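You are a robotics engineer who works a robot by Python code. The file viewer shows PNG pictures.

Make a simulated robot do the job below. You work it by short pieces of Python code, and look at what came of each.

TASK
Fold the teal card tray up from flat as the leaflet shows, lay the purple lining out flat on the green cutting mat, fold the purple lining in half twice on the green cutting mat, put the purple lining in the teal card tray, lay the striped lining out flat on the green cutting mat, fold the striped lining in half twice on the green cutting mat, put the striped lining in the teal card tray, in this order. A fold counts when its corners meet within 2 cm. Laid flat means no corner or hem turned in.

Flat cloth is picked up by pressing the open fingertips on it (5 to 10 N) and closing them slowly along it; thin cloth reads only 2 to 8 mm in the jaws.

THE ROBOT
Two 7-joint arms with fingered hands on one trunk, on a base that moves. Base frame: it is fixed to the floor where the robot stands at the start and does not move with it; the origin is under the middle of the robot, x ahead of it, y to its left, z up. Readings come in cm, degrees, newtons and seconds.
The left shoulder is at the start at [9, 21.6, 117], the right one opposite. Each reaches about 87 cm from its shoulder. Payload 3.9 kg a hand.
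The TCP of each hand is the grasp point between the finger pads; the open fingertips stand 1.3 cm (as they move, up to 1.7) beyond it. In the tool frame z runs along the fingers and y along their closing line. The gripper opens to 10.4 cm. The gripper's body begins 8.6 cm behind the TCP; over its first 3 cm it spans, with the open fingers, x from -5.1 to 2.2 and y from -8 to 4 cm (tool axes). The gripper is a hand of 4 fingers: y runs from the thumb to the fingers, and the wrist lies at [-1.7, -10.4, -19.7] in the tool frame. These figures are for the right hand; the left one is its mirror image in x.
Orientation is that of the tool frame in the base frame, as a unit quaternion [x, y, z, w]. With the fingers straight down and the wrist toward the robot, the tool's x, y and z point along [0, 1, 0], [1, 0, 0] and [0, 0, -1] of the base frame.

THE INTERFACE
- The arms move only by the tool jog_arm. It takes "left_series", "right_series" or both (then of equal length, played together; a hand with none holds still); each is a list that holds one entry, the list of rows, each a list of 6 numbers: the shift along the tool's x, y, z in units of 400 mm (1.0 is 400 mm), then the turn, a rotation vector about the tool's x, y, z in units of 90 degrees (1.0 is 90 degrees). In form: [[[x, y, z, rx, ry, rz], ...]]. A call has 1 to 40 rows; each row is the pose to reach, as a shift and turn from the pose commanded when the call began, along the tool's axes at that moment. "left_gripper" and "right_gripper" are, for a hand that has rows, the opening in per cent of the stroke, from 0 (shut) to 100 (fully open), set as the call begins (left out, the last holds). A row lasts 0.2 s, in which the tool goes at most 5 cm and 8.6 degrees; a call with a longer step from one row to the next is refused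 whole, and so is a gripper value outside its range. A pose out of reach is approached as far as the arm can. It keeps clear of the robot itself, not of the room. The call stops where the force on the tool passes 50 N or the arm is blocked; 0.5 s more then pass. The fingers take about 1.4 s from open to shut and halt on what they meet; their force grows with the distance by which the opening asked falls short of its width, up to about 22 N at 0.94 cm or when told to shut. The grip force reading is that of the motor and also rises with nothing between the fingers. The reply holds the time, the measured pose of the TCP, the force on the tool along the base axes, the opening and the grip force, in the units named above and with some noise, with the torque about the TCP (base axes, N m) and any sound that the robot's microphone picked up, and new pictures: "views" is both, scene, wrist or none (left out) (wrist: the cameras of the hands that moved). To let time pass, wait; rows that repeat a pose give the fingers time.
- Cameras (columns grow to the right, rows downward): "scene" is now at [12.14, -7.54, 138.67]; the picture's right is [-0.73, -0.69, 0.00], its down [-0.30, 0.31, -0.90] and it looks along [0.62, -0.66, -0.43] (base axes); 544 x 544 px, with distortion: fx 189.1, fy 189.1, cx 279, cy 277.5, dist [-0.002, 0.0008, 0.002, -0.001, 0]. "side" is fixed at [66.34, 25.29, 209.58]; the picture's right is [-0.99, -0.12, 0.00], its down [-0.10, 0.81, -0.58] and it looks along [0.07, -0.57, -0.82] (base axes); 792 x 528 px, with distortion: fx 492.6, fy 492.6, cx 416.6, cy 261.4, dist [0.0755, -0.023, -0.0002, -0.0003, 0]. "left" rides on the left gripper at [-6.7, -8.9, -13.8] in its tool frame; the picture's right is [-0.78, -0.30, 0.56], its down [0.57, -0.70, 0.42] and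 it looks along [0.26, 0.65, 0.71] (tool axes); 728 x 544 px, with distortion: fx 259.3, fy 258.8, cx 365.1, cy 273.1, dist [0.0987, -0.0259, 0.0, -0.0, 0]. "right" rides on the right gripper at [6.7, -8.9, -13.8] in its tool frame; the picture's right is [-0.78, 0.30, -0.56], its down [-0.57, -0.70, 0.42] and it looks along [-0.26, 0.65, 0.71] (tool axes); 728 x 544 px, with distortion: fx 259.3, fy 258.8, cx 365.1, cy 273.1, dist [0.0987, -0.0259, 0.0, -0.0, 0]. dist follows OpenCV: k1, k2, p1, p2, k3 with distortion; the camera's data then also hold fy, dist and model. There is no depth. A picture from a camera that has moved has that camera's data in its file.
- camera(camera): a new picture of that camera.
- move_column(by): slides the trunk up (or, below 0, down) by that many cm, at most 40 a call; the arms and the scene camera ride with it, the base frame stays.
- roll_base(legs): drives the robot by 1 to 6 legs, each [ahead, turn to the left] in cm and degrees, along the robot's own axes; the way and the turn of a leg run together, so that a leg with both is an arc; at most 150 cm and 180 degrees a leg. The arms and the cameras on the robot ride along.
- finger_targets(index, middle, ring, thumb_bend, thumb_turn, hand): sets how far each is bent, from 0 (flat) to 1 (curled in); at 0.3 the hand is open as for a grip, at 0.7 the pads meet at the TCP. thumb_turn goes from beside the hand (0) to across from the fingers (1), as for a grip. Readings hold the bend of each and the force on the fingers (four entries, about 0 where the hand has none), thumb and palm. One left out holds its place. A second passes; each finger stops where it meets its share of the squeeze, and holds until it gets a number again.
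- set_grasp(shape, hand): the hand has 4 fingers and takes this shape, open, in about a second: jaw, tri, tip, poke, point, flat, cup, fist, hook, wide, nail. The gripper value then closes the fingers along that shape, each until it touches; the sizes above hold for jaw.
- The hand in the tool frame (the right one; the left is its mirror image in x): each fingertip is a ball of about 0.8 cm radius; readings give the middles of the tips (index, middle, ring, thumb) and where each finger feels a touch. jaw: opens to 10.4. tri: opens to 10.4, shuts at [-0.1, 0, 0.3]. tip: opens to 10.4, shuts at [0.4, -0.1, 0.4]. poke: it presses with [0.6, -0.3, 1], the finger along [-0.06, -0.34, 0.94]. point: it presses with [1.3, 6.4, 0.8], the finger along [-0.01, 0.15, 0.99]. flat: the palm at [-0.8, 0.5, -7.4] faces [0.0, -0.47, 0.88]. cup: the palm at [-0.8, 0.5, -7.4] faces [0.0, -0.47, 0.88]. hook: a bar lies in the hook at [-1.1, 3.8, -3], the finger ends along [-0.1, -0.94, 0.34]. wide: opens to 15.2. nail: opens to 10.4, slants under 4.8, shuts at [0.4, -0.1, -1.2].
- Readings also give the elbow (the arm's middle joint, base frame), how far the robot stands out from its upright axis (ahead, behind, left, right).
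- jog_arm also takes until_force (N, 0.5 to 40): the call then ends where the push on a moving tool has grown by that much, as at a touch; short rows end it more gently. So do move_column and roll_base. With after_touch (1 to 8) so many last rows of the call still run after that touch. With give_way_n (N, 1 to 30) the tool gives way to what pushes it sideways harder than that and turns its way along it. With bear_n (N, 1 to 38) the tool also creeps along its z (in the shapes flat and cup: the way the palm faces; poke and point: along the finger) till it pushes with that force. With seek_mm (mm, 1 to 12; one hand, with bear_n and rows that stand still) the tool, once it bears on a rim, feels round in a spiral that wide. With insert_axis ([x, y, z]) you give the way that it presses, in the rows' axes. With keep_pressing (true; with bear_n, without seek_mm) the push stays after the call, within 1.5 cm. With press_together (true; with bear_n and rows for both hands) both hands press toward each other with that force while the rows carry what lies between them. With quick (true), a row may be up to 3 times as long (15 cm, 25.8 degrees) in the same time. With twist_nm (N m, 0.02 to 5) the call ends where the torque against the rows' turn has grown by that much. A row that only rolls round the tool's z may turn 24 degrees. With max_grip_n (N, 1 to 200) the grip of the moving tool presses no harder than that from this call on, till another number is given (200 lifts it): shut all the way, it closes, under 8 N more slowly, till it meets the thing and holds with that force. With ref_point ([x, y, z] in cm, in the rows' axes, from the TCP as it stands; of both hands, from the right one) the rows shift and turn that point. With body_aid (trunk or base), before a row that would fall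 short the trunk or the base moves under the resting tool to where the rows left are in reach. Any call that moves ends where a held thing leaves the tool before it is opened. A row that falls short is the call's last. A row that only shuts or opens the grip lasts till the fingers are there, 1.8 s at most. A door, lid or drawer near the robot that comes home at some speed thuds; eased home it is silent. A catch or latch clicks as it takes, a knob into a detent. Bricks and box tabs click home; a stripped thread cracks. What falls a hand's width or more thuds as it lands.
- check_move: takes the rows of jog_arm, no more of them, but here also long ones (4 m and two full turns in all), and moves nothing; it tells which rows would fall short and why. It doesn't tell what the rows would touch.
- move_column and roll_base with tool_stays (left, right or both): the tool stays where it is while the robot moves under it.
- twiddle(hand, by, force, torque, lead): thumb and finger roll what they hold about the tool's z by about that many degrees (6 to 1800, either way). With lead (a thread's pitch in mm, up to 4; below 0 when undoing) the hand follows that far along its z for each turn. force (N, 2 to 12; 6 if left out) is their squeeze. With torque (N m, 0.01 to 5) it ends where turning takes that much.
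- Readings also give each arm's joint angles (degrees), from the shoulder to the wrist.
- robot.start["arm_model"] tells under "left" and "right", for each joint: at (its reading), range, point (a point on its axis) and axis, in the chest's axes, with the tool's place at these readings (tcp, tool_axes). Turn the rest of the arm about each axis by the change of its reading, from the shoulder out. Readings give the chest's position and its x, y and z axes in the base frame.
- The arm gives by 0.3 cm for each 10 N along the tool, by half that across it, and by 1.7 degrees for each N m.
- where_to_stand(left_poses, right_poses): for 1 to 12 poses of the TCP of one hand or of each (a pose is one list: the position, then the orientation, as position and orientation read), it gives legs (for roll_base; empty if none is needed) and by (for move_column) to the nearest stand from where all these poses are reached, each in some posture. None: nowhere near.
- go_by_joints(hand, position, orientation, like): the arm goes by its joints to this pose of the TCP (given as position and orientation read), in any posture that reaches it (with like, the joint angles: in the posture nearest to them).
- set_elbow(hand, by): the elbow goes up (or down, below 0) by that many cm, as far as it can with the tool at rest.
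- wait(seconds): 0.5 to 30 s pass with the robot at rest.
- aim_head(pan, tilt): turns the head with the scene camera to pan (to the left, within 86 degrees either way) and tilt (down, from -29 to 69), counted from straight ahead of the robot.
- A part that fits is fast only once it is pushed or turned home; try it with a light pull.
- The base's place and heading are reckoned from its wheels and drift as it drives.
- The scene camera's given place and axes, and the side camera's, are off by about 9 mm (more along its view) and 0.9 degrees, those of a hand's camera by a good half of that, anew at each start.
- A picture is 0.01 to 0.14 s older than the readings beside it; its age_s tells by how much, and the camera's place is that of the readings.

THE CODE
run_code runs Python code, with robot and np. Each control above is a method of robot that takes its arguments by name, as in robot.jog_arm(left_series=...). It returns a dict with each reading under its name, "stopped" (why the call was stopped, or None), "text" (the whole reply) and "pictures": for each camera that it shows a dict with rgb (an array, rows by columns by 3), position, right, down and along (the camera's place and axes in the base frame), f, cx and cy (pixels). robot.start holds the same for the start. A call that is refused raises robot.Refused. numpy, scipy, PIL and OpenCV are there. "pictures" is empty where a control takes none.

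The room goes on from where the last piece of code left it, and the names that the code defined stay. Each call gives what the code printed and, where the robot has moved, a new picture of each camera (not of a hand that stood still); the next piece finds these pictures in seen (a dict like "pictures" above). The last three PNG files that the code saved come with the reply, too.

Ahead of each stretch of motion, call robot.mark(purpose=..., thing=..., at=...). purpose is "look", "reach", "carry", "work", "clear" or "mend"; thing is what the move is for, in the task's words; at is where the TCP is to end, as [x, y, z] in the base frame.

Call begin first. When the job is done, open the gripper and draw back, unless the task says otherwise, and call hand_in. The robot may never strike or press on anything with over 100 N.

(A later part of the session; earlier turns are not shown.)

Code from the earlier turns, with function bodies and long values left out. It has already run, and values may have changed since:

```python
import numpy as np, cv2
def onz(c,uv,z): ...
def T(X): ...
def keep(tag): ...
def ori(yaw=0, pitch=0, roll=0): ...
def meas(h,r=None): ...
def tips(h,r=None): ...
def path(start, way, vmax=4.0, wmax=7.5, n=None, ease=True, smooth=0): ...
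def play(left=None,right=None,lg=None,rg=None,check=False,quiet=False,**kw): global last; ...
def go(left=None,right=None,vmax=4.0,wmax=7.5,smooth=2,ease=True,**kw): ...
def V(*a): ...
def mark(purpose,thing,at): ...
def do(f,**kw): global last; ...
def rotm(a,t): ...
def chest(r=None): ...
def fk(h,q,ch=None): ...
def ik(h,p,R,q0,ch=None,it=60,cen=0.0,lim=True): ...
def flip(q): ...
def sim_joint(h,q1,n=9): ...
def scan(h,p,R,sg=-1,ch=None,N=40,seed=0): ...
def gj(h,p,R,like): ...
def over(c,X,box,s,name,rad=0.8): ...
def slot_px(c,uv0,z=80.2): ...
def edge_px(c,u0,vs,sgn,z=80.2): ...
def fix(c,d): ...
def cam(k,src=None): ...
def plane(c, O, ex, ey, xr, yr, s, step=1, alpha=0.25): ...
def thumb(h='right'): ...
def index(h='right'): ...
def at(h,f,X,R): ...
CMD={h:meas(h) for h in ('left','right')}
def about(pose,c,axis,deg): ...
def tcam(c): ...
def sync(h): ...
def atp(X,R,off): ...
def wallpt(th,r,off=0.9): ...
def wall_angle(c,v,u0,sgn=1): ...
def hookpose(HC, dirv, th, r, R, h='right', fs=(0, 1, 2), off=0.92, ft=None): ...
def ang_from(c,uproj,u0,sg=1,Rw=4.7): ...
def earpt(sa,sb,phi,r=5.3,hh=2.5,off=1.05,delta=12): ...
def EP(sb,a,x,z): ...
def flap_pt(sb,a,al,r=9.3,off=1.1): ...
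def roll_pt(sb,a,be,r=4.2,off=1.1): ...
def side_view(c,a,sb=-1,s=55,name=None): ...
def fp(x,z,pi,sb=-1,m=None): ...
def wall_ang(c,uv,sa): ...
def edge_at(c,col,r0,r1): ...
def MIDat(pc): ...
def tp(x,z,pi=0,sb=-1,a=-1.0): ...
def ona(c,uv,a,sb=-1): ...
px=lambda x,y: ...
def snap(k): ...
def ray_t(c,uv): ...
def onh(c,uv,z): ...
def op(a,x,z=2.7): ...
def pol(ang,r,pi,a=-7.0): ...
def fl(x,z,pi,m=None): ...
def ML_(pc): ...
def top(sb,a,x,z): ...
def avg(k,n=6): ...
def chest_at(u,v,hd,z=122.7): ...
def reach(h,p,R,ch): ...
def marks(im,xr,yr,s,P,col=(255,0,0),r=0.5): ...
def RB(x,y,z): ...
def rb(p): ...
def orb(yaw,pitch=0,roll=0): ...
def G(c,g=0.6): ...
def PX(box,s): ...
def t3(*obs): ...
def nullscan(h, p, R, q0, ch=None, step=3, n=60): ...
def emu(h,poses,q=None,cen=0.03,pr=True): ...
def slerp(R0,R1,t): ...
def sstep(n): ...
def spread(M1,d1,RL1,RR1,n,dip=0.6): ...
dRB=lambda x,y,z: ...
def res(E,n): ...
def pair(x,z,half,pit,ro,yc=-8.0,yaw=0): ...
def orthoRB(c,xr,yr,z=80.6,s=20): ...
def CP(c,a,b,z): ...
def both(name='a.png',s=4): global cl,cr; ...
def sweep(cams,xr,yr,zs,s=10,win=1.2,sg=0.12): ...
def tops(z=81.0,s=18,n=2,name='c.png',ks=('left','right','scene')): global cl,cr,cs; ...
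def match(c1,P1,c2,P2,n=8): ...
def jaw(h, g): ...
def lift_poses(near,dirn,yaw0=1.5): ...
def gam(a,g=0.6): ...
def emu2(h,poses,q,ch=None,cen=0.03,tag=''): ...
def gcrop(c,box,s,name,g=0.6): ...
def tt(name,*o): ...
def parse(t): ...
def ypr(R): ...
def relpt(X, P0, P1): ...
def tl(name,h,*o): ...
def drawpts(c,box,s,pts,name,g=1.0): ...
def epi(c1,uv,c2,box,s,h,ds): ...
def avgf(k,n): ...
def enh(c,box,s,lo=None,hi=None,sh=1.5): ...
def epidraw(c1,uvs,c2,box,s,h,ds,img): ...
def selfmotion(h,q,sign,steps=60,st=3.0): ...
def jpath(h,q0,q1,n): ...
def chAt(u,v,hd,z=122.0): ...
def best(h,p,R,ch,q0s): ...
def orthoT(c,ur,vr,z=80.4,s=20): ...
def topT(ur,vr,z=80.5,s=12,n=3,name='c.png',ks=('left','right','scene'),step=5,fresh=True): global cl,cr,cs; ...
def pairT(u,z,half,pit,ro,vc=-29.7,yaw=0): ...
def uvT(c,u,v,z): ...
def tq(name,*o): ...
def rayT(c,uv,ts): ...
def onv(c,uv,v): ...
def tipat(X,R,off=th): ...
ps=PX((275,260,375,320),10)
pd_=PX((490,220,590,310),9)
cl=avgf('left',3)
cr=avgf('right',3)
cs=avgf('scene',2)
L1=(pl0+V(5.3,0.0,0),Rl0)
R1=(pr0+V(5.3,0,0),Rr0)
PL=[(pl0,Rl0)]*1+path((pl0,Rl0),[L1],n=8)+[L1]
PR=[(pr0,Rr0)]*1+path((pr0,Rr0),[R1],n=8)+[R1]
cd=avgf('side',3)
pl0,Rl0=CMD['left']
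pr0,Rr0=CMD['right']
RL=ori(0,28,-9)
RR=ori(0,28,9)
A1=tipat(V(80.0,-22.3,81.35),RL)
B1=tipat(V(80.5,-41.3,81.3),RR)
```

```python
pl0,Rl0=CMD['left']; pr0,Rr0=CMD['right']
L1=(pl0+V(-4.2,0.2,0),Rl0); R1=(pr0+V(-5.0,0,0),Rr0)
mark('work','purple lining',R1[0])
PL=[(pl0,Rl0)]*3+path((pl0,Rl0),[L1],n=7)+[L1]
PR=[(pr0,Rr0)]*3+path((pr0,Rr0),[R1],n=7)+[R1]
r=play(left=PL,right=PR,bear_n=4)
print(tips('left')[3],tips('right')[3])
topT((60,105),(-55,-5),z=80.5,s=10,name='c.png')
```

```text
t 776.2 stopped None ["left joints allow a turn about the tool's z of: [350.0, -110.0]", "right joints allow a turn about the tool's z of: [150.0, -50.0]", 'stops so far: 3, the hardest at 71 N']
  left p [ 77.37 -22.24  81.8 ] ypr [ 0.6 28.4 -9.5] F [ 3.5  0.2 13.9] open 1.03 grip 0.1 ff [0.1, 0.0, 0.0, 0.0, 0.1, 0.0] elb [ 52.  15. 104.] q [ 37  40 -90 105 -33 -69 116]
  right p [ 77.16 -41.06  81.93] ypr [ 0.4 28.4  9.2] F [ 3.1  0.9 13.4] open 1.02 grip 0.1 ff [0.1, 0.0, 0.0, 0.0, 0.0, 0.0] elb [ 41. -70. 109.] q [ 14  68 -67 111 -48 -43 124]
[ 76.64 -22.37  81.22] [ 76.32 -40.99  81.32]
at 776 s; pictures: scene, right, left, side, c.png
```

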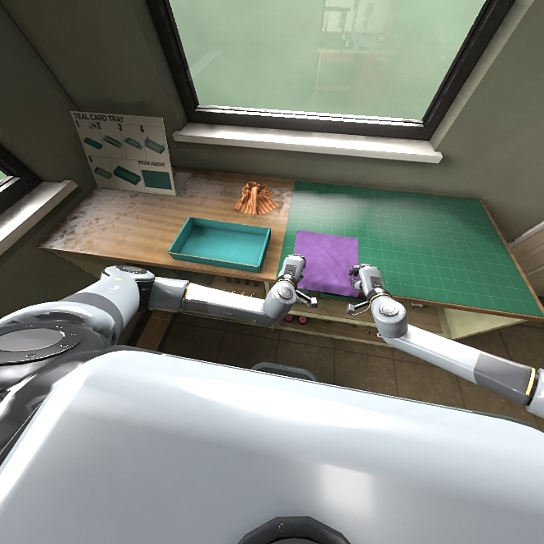

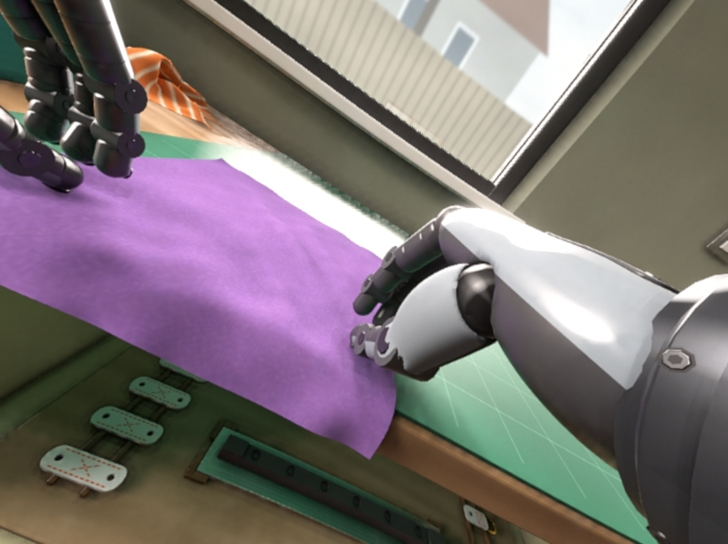

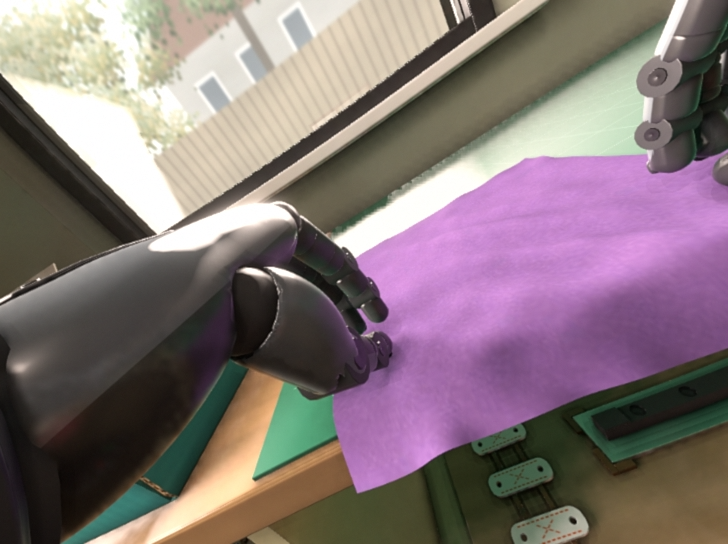

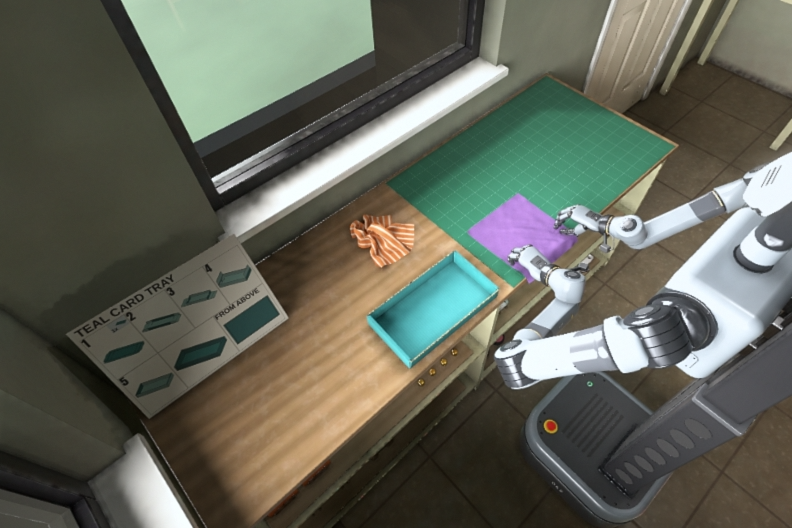

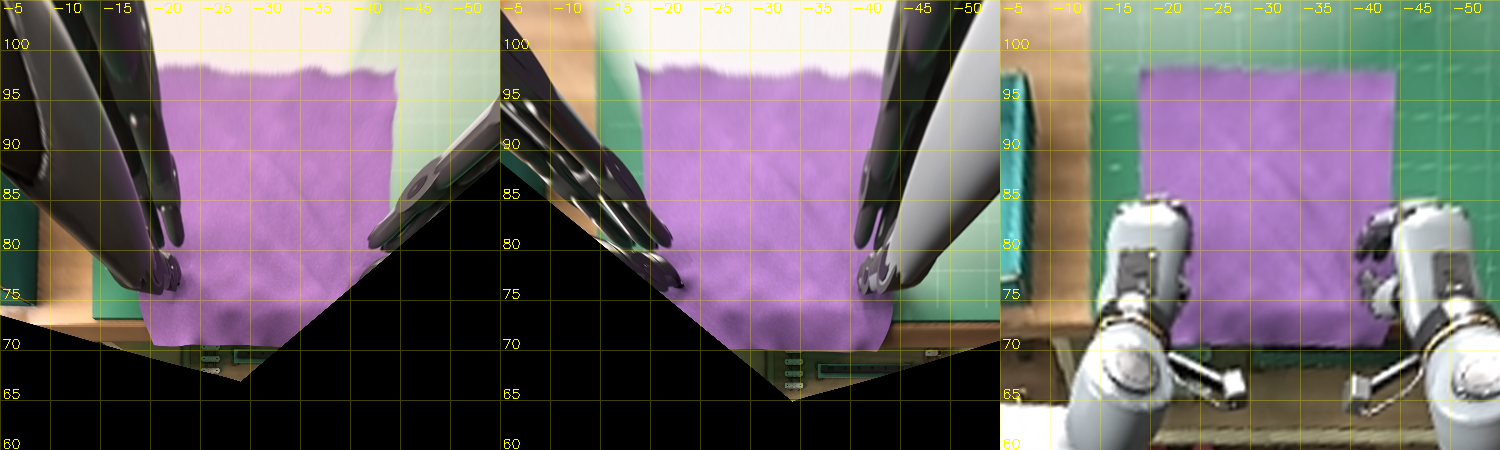

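```python
cd=avgf('side',2)
for nm,c,uv in (('NL',cl,(357,492)),('NR',cr,(370,458))):
    print(nm,np.round(T(c['position']),1),[np.round(T(onz(c,uv,z)),1).tolist() for z in (80.4,80,79.5,79,78.5,78)])
gcrop(cd,(490,200,590,300),9,'b.png',0.8)
gcrop(cl,(240,340,500,520),4,'a.png',0.8)
gcrop(cr,(240,340,500,520),4,'c.png',0.8)
```

```text
NL [ 64.  -26.3  90.5] [[70.6, -20.3, 80.4], [70.9, -20.1, 80.0], [71.2, -19.8, 79.5], [71.5, -19.5, 79.0], [71.9, -19.2, 78.5], [72.2, -18.9, 78.0]]
NR [ 62.1 -36.9  90.5] [[70.0, -42.8, 80.4], [70.3, -43.0, 80.0], [70.7, -43.3, 79.5], [71.1, -43.6, 79.0], [71.4, -43.8, 78.5], [71.8, -44.1, 78.0]]
at 776 s; pictures: b.png, a.png, c.png
```

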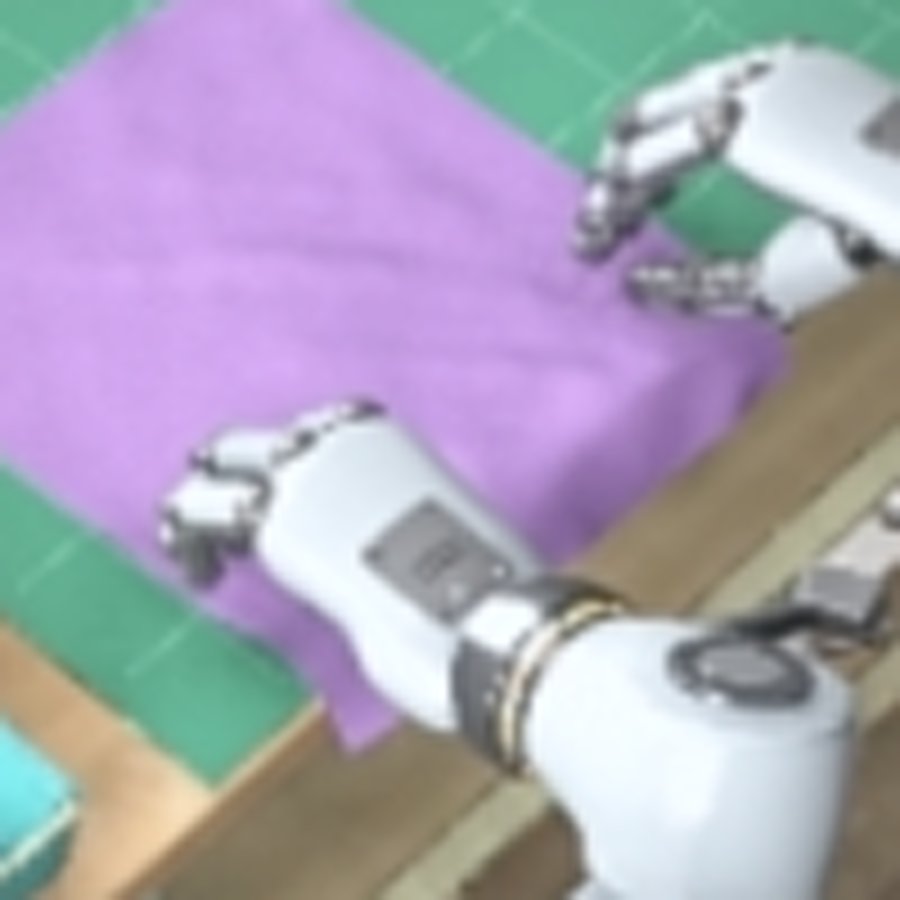

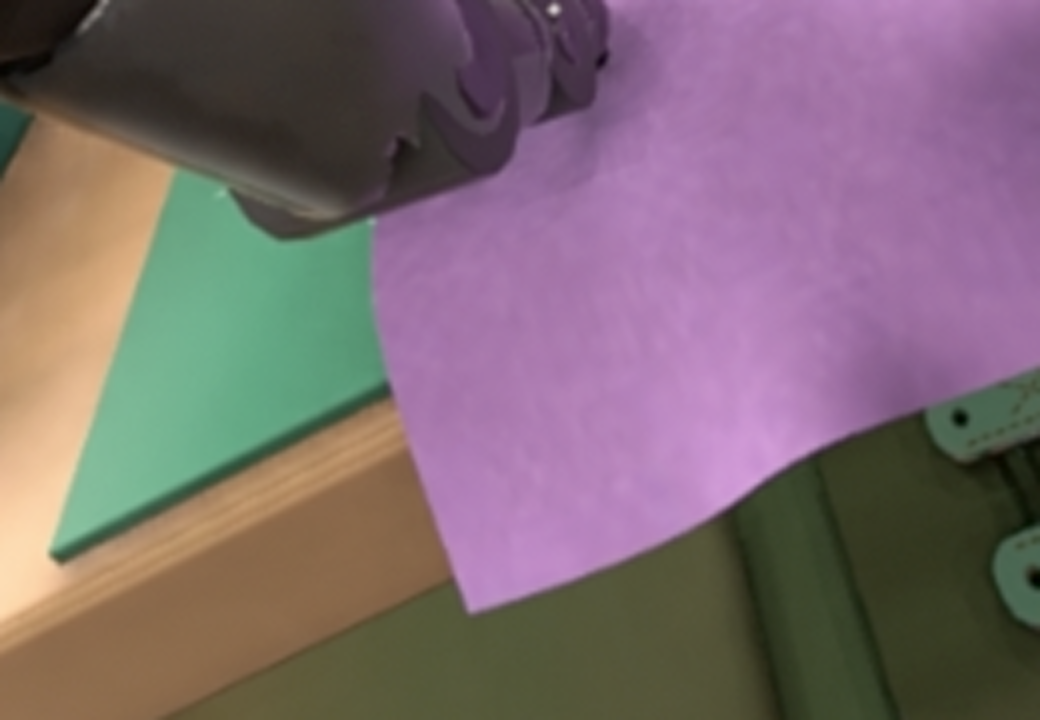

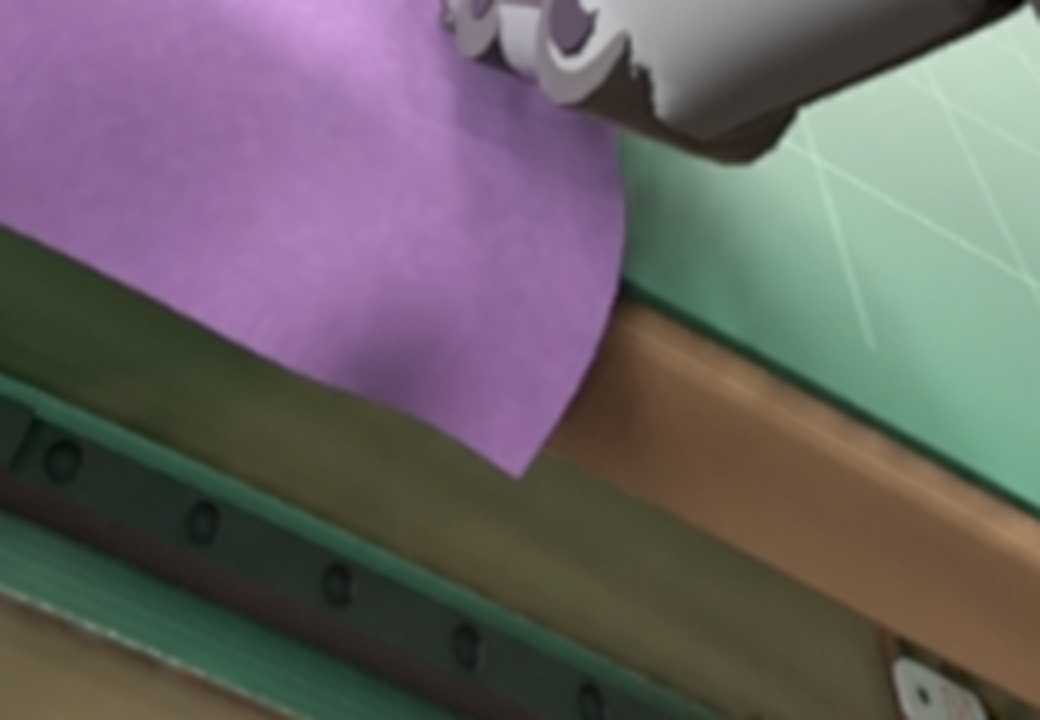

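```python
pl0,Rl0=CMD['left']; pr0,Rr0=CMD['right']
def tryp(pit,ro,z=77.6,u=68.2):
    RL=ori(0,pit,-ro); RR=ori(0,pit,ro)
    WL=[(pl0+V(-0.2,0,2.2),Rl0),(V(71,-21.8,85),ori(0,40,-10)),(V(67.3,-21.2,82),ori(0,52,-ro)),(V(u-0.8,-21.0,z+0.8),RL),(V(u,-21.0,z),RL)]
    WR=[(pr0+V(-0.2,0,2.2),Rr0),(V(71,-41.6,85),ori(0,40,10)),(V(67.3,-42.2,82),ori(0,52,ro)),(V(u-0.8,-42.4,z+0.8),RR),(V(u,-42.4,z),RR)]
    PL=path((pl0,Rl0),WL,n=13,smooth=1); PR=path((pr0,Rr0),WR,n=13,smooth=1)
    return PL,PR
for pit,ro in ((64,10),(64,16),(70,16)):
    PL,PR=tryp(pit,ro)
    ext=[(PL[-1][0]+V(3.5,0,0),PL[-1][1])]; ext2=[(PR[-1][0]+V(3.5,0,0),PR[-1][1])]
    r=play(left=PL+ext,right=PR+ext2,check=True)
    try:
        q=emu2('left',PL+ext,None)
        print(q)
    except Exception as e: print('emu',e)
print([j['range'] for j in robot.start['arm_model']['left']['joints']] if 'joints' in robot.start['arm_model']['left'] else robot.start['arm_model']['left'].keys())
```

```text
every row is in reach
left fingertips at the last pose, as now bent (base frame): [[41.5, -63.3, 78.4], [42.9, -62.0, 78.4], [44.3, -60.5, 78.4], [41.2, -62.0, 76.5]]
right fingertips at the last pose, as now bent (base frame): [[28.6, -78.5, 78.2], [27.5, -80.1, 78.0], [26.3, -81.7, 78.0], [27.3, -78.3, 76.2]]
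emu too many indices for array: array is 0-dimensional, but 1 were indexed
every row is in reach
left fingertips at the last pose, as now bent (base frame): [[41.4, -63.2, 78.4], [42.9, -62.1, 78.3], [44.4, -60.7, 78.2], [41.2, -62.0, 76.5]]
right fingertips at the last pose, as now bent (base frame): [[28.5, -78.4, 78.2], [27.7, -80.1, 77.9], [26.6, -81.8, 77.9], [27.3, -78.3, 76.2]]
emu too many indices for array: array is 0-dimensional, but 1 were indexed
every row is in reach
left fingertips at the last pose, as now bent (base frame): [[41.3, -63.2, 78.5], [42.9, -62.0, 78.4], [44.4, -60.6, 78.4], [41.2, -62.1, 76.4]]
right fingertips at the last pose, as now bent (base frame): [[28.4, -78.3, 78.3], [27.6, -80.0, 78.0], [26.5, -81.7, 78.0], [27.3, -78.4, 76.2]]
emu too many indices for array: array is 0-dimensional, but 1 were indexed
dict_keys(['at', 'range', 'point', 'axis', 'slides', 'tcp', 'tool_axes'])
at 776 s; pictures: scene, side
```

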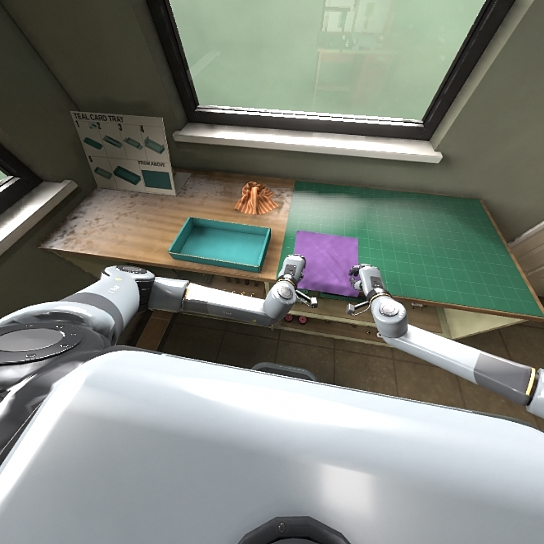

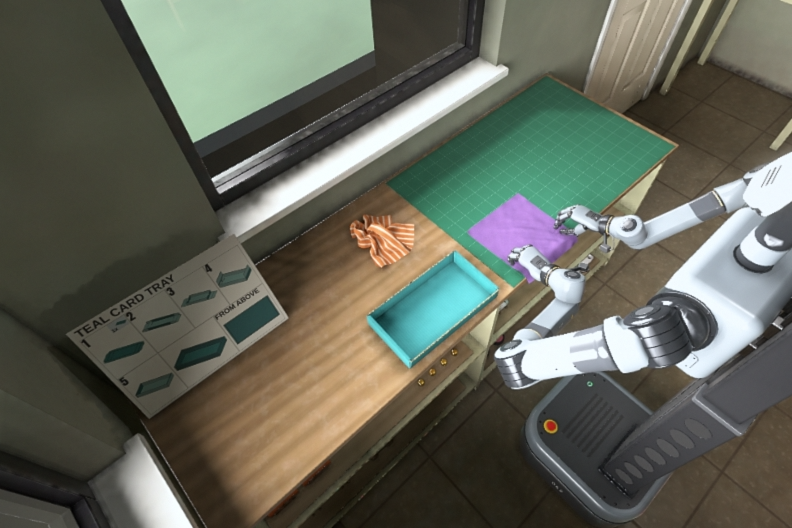

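```python
PL,PR=tryp(69,14)
mark('reach','purple lining',V(71.5,-21.2,80.4))
r=play(left=PL,right=PR)
for h in ('left','right'):
    r=do(robot.finger_targets,index=0.33,middle=0.33,ring=0.33,thumb_bend=0.76,hand=h)
for h in ('left','right'):
    p,R=meas(h); print(h,np.round(tips(h),2).tolist(), np.round((tips(h)-p)@R,2).tolist())
cl=avgf('left',2); cr=avgf('right',2)
```

```text
t 779.5 stopped None ["left joints allow a turn about the tool's z of: [220.0, -40.0]", "right joints allow a turn about the tool's z of: [10.0, -180.0]", 'stops so far: 3, the hardest at 71 N']
  left p [ 68.21 -20.74  77.42] ypr [ -0.9  68.6 -13.2] F [ 0.1 -0.   0. ] open 1.16 grip 0.1 ff [0.1, 0.0, 0.0, 0.0, 0.0, 0.0] elb [47. 11. 98.] q [  26   29 -103   73  -83  -94  145]
  right p [ 68.06 -42.49  77.22] ypr [ 0.  68.5 13.9] F [-0.7 -0.2  1.2] open 0.88 grip 0.0 ff [0.0, 0.0, 0.1, 0.1, 0.0, 0.0] elb [ 37. -66. 102.] q [   3   52  -72   78 -109  -80  166]
Traceback (most recent call last):
  File "code317", line 5, in <module>
    r=do(robot.finger_targets,index=0.33,middle=0.33,ring=0.33,thumb_bend=0.76,hand=h)
  File "code8", line 73, in do
    r=getattr(robot,f)(**kw);last=r;LOG.append(r['text']);return r
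      ~~~~~~~^^^^^^^^^
TypeError: attribute name must be string, not 'function'
at 780 s; pictures: scene, right, left, side
```

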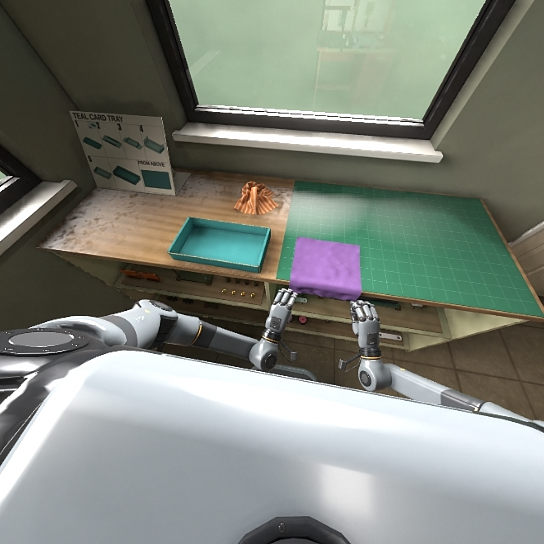

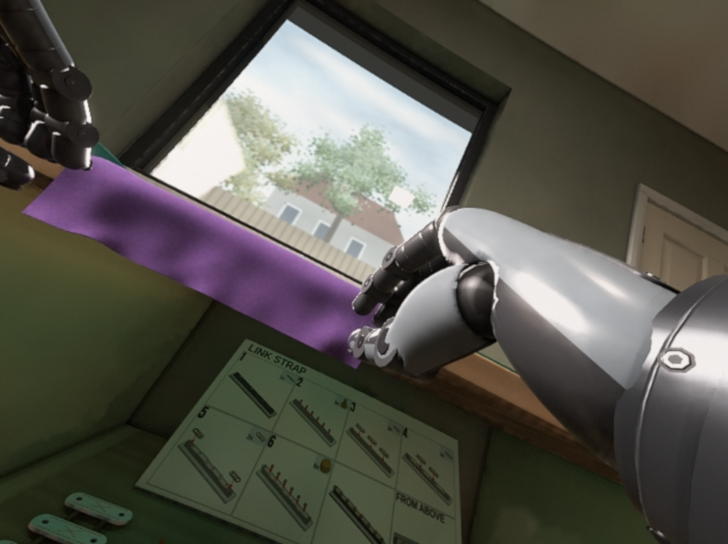

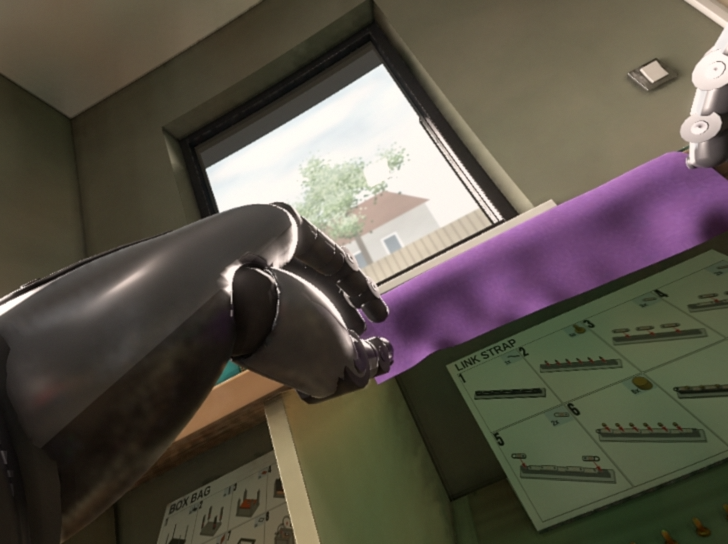

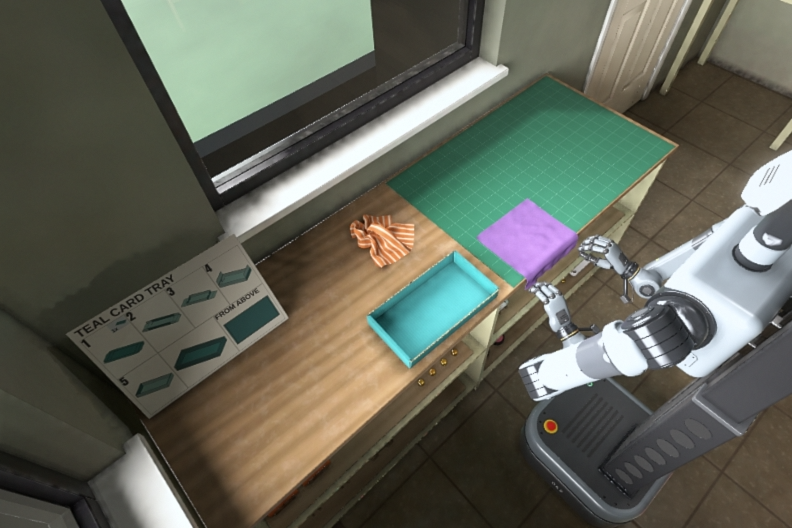

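```python
topT((60,105),(-55,-5),z=80.5,s=12,name='c.png',ks=('scene',))
cl=avgf('left',2); cr=avgf('right',2); cd=avgf('side',2)
gcrop(cl,(320,270,520,410),5,'a.png',0.55)
gcrop(cr,(0,130,200,290),5,'b.png',0.55)
tq('NL',(cl,(378,383)),(cr,(23,212)))
print(tips('left'),tips('right'))
```

```text
NL [ 72.29 -19.12  74.54] [0.02 0.02]
[[ 68.88 -21.57  78.44]
 [ 69.2  -19.8   78.43]
 [ 69.35 -17.74  78.33]
 [ 68.   -20.81  76.12]] [[ 68.72 -41.56  78.38]
 [ 69.18 -43.41  78.14]
 [ 69.32 -45.48  78.11]
 [ 67.87 -42.46  75.85]]
at 780 s; pictures: c.png, a.png, b.png
```

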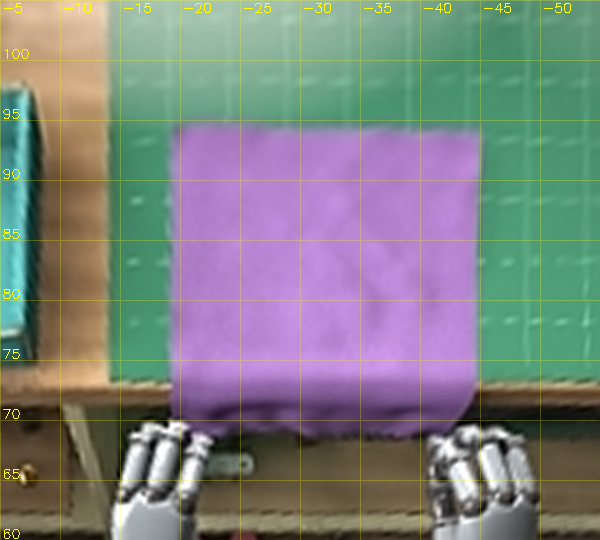

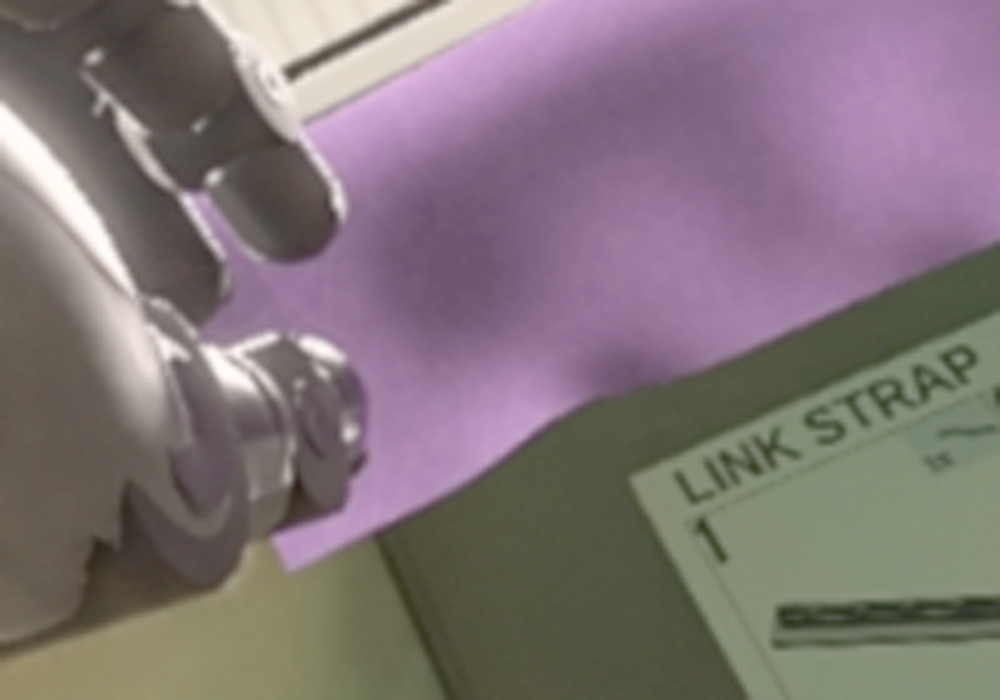

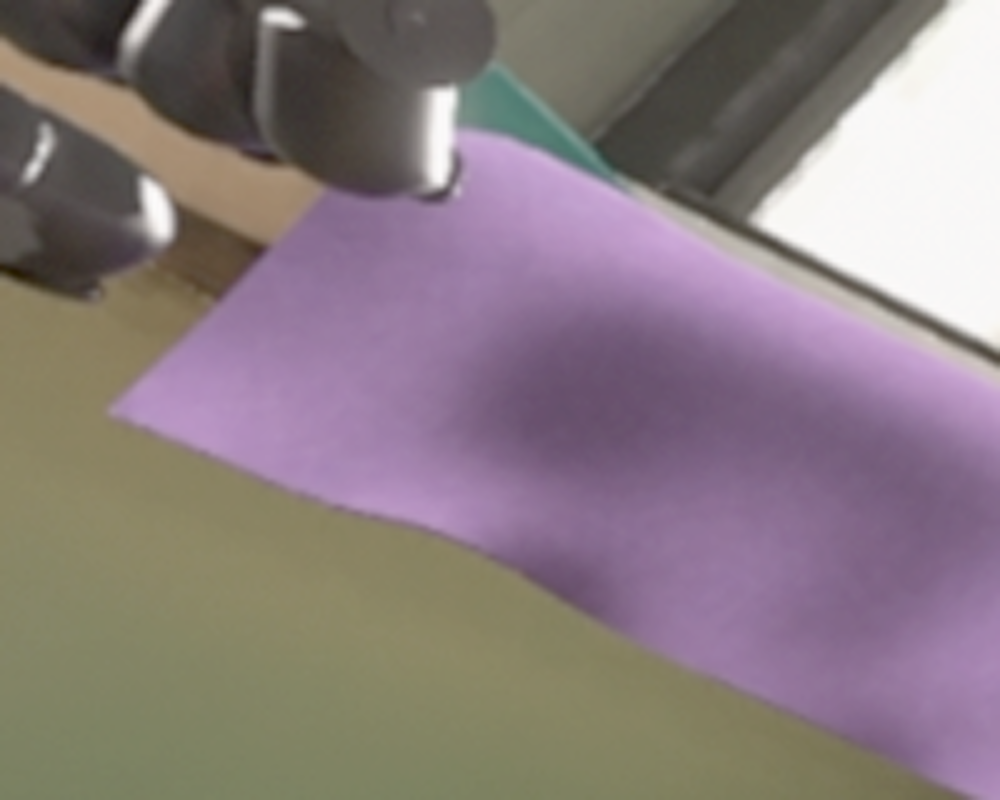

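```python
cl0,cr0=cl,cr
gcrop(cr,(280,290,440,400),6,'b.png',0.55)
for h in ('left','right'):
    r=do('finger_targets',index=0.05,middle=0.05,ring=0.05,thumb_bend=0.73,hand=h)
    p,R=meas(h); print(h,np.round(tips(h),2).tolist(), np.round((tips(h)-p)@R,2).tolist())
print(r['text'])
```

```text
left [[69.55, -21.75, 79.87], [69.96, -19.81, 79.6], [70.23, -17.72, 79.7], [68.14, -20.87, 77.09]] [[-0.86, 2.8, 0.6], [1.13, 2.68, 0.59], [3.21, 2.85, 0.28], [-0.11, -0.31, 0.1]]
right [[69.46, -41.47, 79.63], [70.19, -43.31, 79.4], [70.13, -45.52, 79.52], [67.98, -42.25, 76.94]] [[0.9, 2.76, 0.66], [-1.07, 2.82, 0.97], [-3.2, 2.91, 0.35], [0.23, -0.28, 0.1]]
time_s: 782.1
left_position: [38.85, -59.76, 77.41]
left_orientation: [0.775, 0.28, 0.145, 0.548]
left_contact_force: [0.3, -0.3, -1.1]
left_mean force: [-0.26, 0.19, 0.14]
left_wrist_torque: [0.0, 0.0, 0.04]
left_opening: 3.54
left_grip_force: 0.0
left_shape: fingers
left_bend: [0.39, 0.38, 0.38, 0.75, 1.0]
left_finger forces: [0.0, 0.1, 0.1, 0.0, 0.1, 0.1]
left_fingertips: [[-1.18, 4.72, 0.51], [1.15, 4.7, 0.77], [3.42, 4.76, 0.35], [-0.18, -0.27, 0.13]]
left_joint angles: [25.6, 28.8, -102.8, 72.9, -83.1, -93.7, 144.6]
left_elbow: [43.39, -22.36, 97.95]
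right_position: [24.74, -76.31, 77.22]
right_orientation: [0.716, 0.407, 0.325, 0.464]
right_contact_force: [1.2, -0.6, 0.1]
right_mean force: [-0.02, -0.03, 0.05]
right_wrist_torque: [-0.01, 0.01, 0.03]
right_opening: 1.8
right_grip_force: 0.0
right_shape: fingers
right_bend: [0.52, 0.52, 0.52, 0.74, 1.0]
right_finger forces: [0.0, 0.0, 0.1, 0.0, 0.0, 0.0]
right_fingertips: [[0.9, 2.76, 0.66], [-1.07, 2.82, 0.97], [-3.2, 2.91, 0.35], [0.23, -0.28, 0.1]]
right_joint angles: [3.3, 52.3, -71.6, 78.1, -109.0, -79.7, 165.7]
right_elbow: [-14.25, -73.98, 102.42]
trunk travel left (down, up): [-67.5, 26.5]
robot x, y, heading: [6.94, -34.62, -40.3]
stands out: [44.8, 24.4, 40.7, 50.5]
chest position: [6.62, -34.56, 122.16]
chest axes: [[0.7615, -0.6481, -0.0001], [0.6481, 0.7615, 0.0001], [0.0, -0.0001, 1.0]]
head pan, tilt: [10.0, 60.1]
stops so far: 3, the hardest at 71 N
at 782 s; pictures: scene, right, left, side, b.png
```

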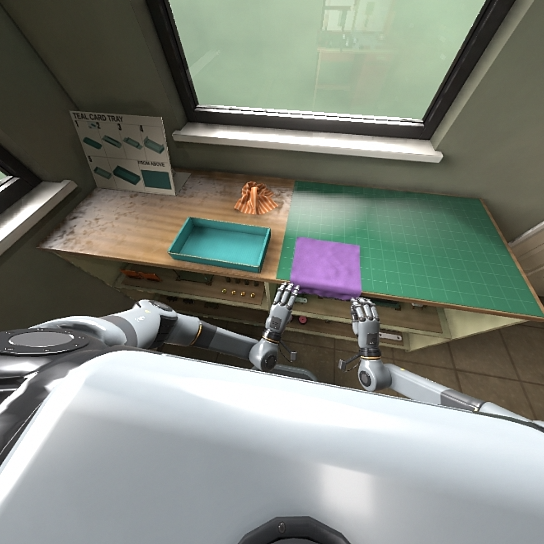

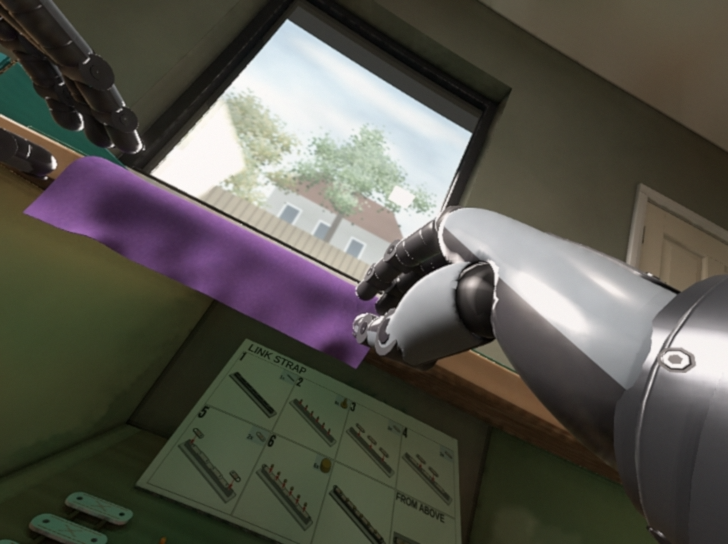

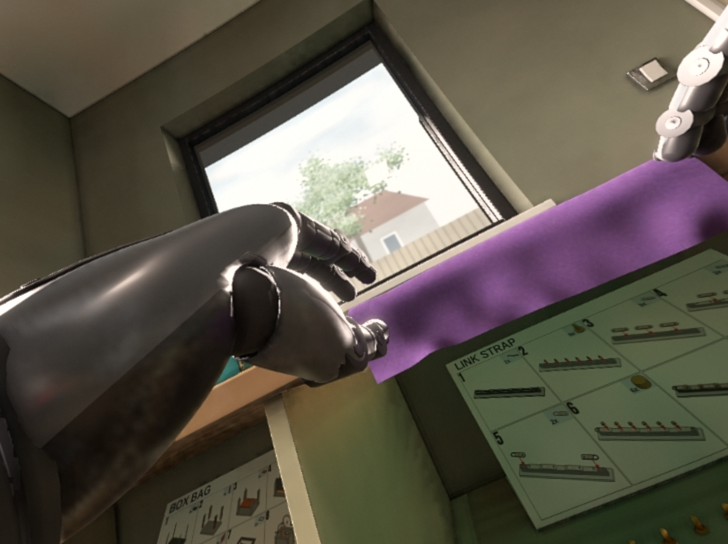

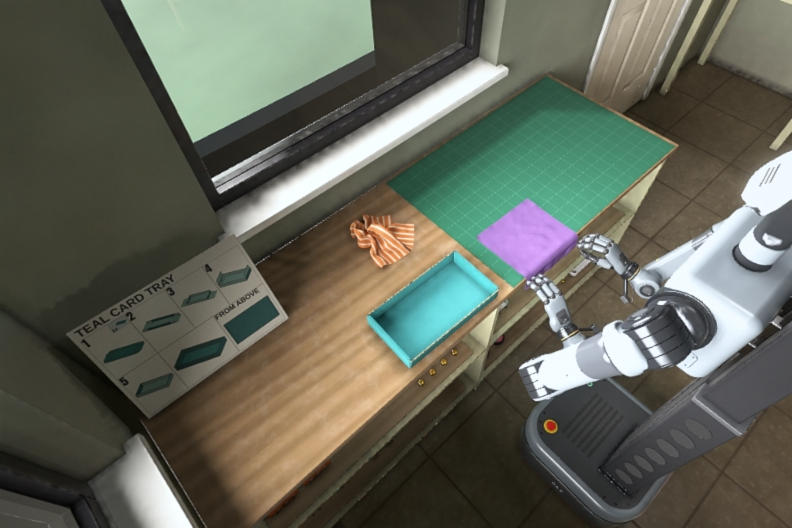

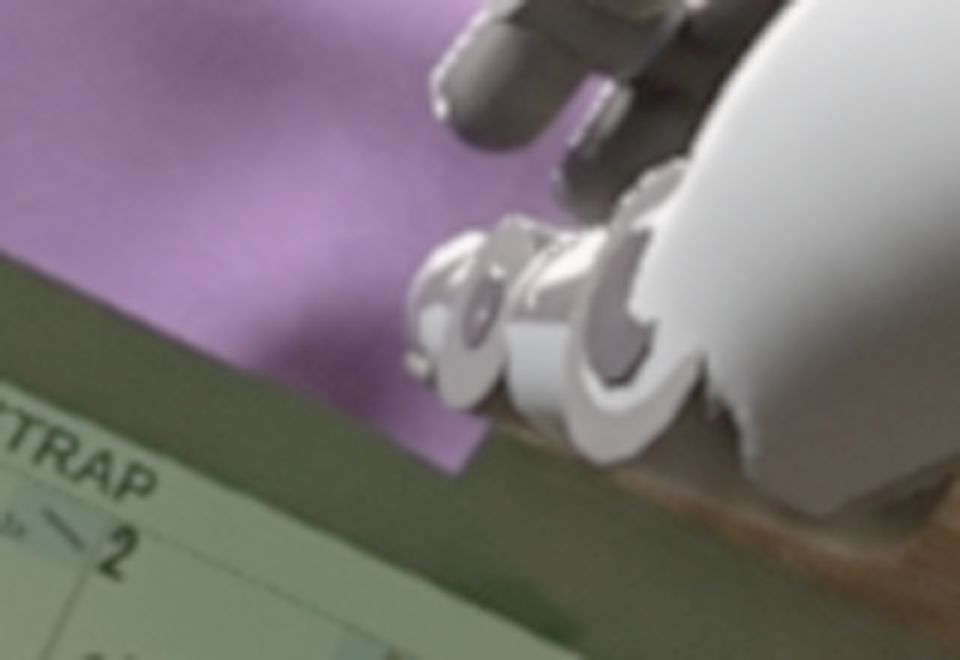

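```python
pl0,Rl0=CMD['left']; pr0,Rr0=CMD['right']
print(pl0,pr0)
L1=(V(68.1,-21.0,73.7),Rl0); R1=(V(68.1,-42.6,73.5),Rr0)
mark('reach','purple lining',V(67.5,-21.2,80.4))
r=play(left=path((pl0,Rl0),[L1],n=6),right=path((pr0,Rr0),[R1],n=6),max_grip_n=11)
for h in ('left','right'):
    p,R=meas(h); print(h,np.round(tips(h),2).tolist(), r[h+'_bend'])
cl=avgf('left',2); cr=avgf('right',2)
gcrop(cl,(320,230,520,370),5,'a.png',0.55)
gcrop(cr,(280,250,440,360),6,'b.png',0.55)
```

```text
[ 68.2 -21.   77.6] [ 68.2 -42.4  77.6]
t 783.8 stopped None ["left joints allow a turn about the tool's z of: [280.0, -30.0]", "right joints allow a turn about the tool's z of: [0.0, -180.0]", 'stops so far: 3, the hardest at 71 N']
  left p [ 68.08 -21.    73.57] ypr [ -0.9  68.6 -13.2] F [ 0.3  0.5 -0.4] open 6.43 grip 0.2 ff [0.0, 0.0, 0.1, 0.1, 0.0, 0.0] elb [46.  8. 97.] q [  23   23 -103   61  -84  -94  151]
  right p [ 67.86 -42.75  73.02] ypr [ 0.1 68.4 13.8] F [ 0.7 -0.1  0.6] open 5.12 grip 0.0 ff [0.1, 0.1, 0.0, 0.1, 0.0, 0.0] elb [ 37. -63. 100.] q [   4   45  -72   66 -111  -82  170]
left [[69.91, -22.21, 80.94], [71.2, -20.01, 81.39], [70.99, -17.28, 81.28], [68.01, -21.2, 73.19]] [0.19, 0.15, 0.13, 0.73, 1.0]
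right [[70.03, -41.42, 79.04], [71.19, -43.52, 78.6], [70.99, -46.2, 78.93], [67.73, -42.52, 72.88]] [0.28, 0.26, 0.25, 0.76, 1.0]
at 786 s; pictures: scene, right, left, side, a.png, b.png
```

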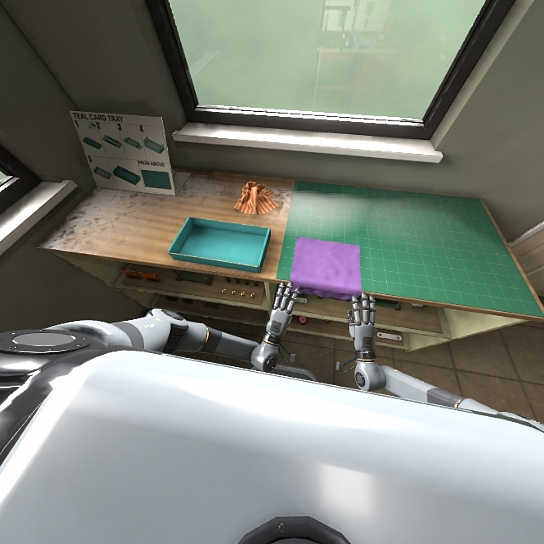

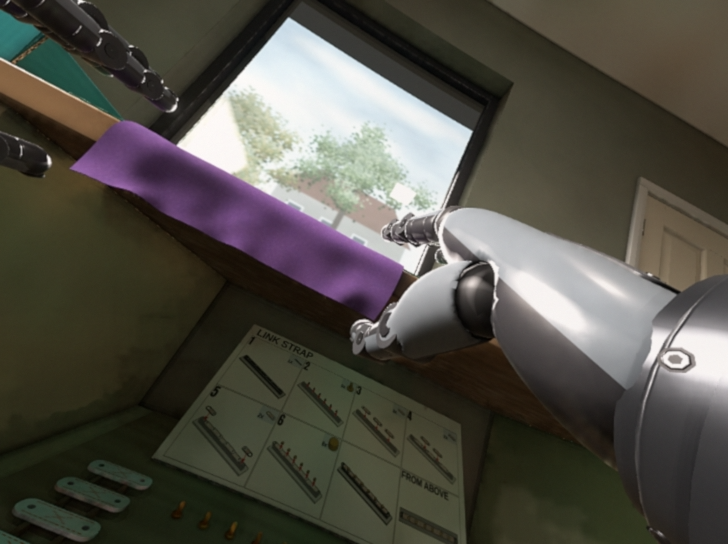

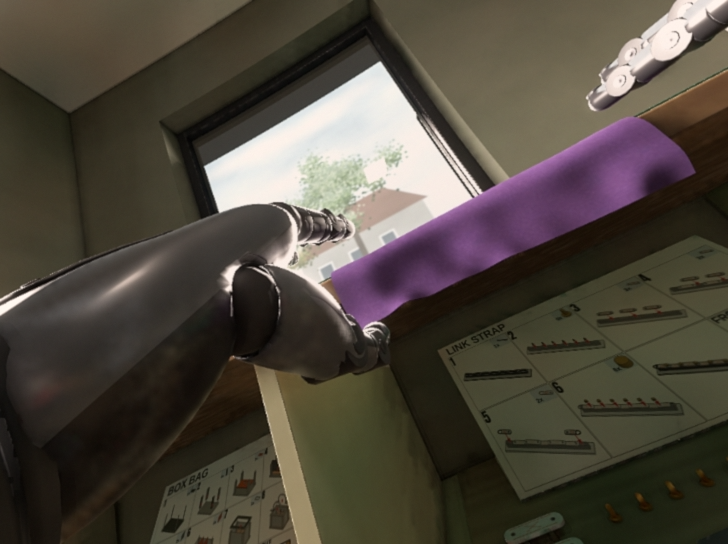

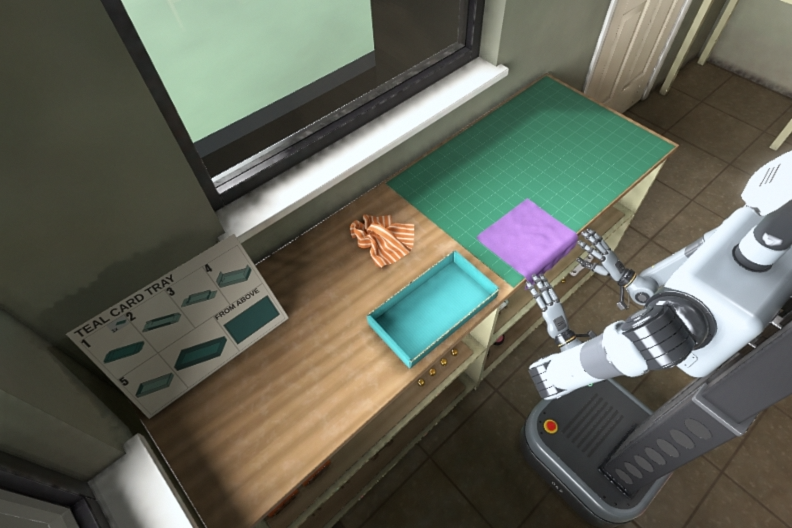

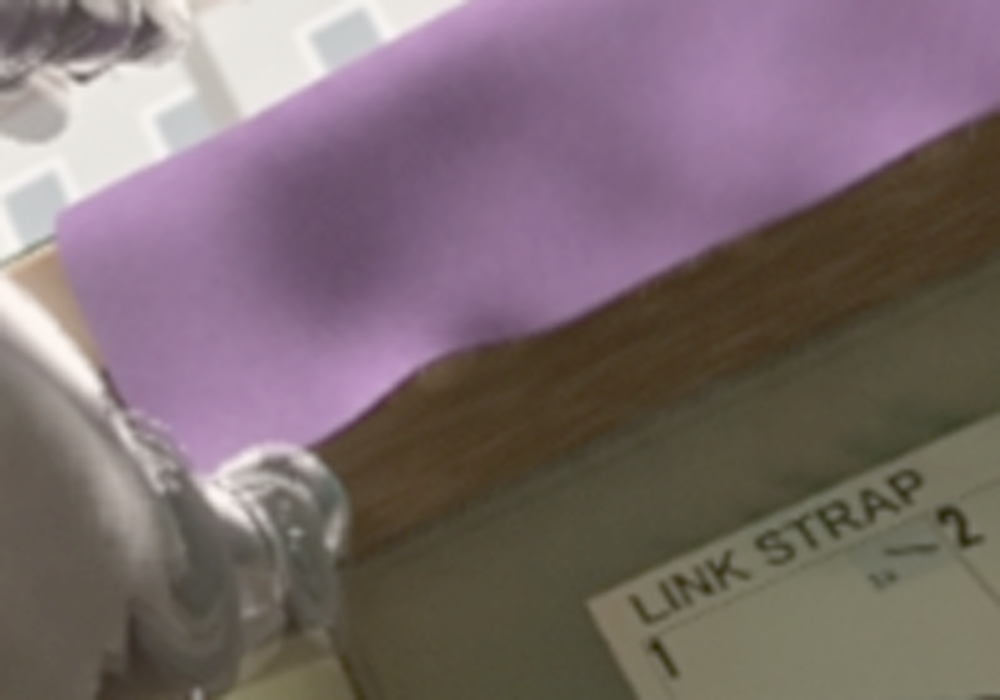

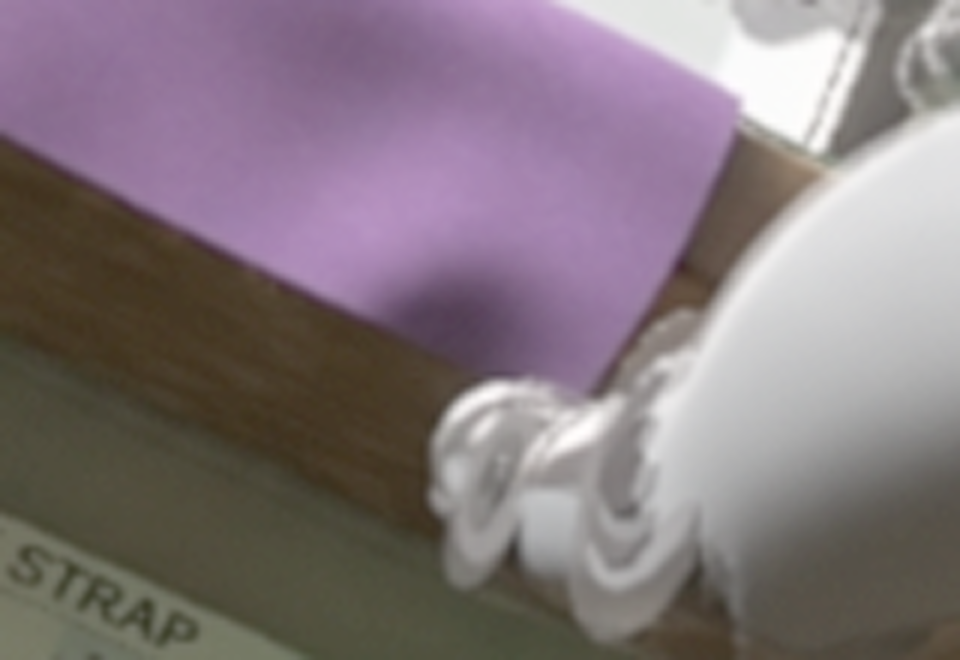

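```python
gcrop(cl,(628,110,728,210),8,'a.png',0.55)
gcrop(cr,(30,110,130,210),8,'b.png',0.55)
tq('NR',(cl,(696,172)),(cr0,(355.3,368.7)))
tq('NL',(cr,(70,168)),(cl0,(378,383)),(cr0,(22,211.5)))
r=do('wait',seconds=0.5) if False else None
# underside edge from right cam
for nm,c,uv in (('lowedge R',cr,PX((280,250,440,360),6)(700,275)),('lowedge L',cl,PX((320,230,520,370),5)(103,368))):
    o=T(c['position']); 
    X=T(onz(c,uv,77.0)); d=(X-o)/(X-o)[0]
    print(nm,np.round(o+d*(72.9-o[0]),2))
print(CMD['left'][0],CMD['right'][0])
```

```text
NR [ 72.16 -43.89  74.25] [0.05 0.05]
NL [ 72.2  -19.15  74.55] [0.02 0.01 0.03]
lowedge R [ 72.9  -44.99  77.52]
lowedge L [ 72.9  -18.75  77.3 ]
[ 68.1 -21.   73.7] [ 68.1 -42.6  73.5]
at 786 s; pictures: a.png, b.png
```

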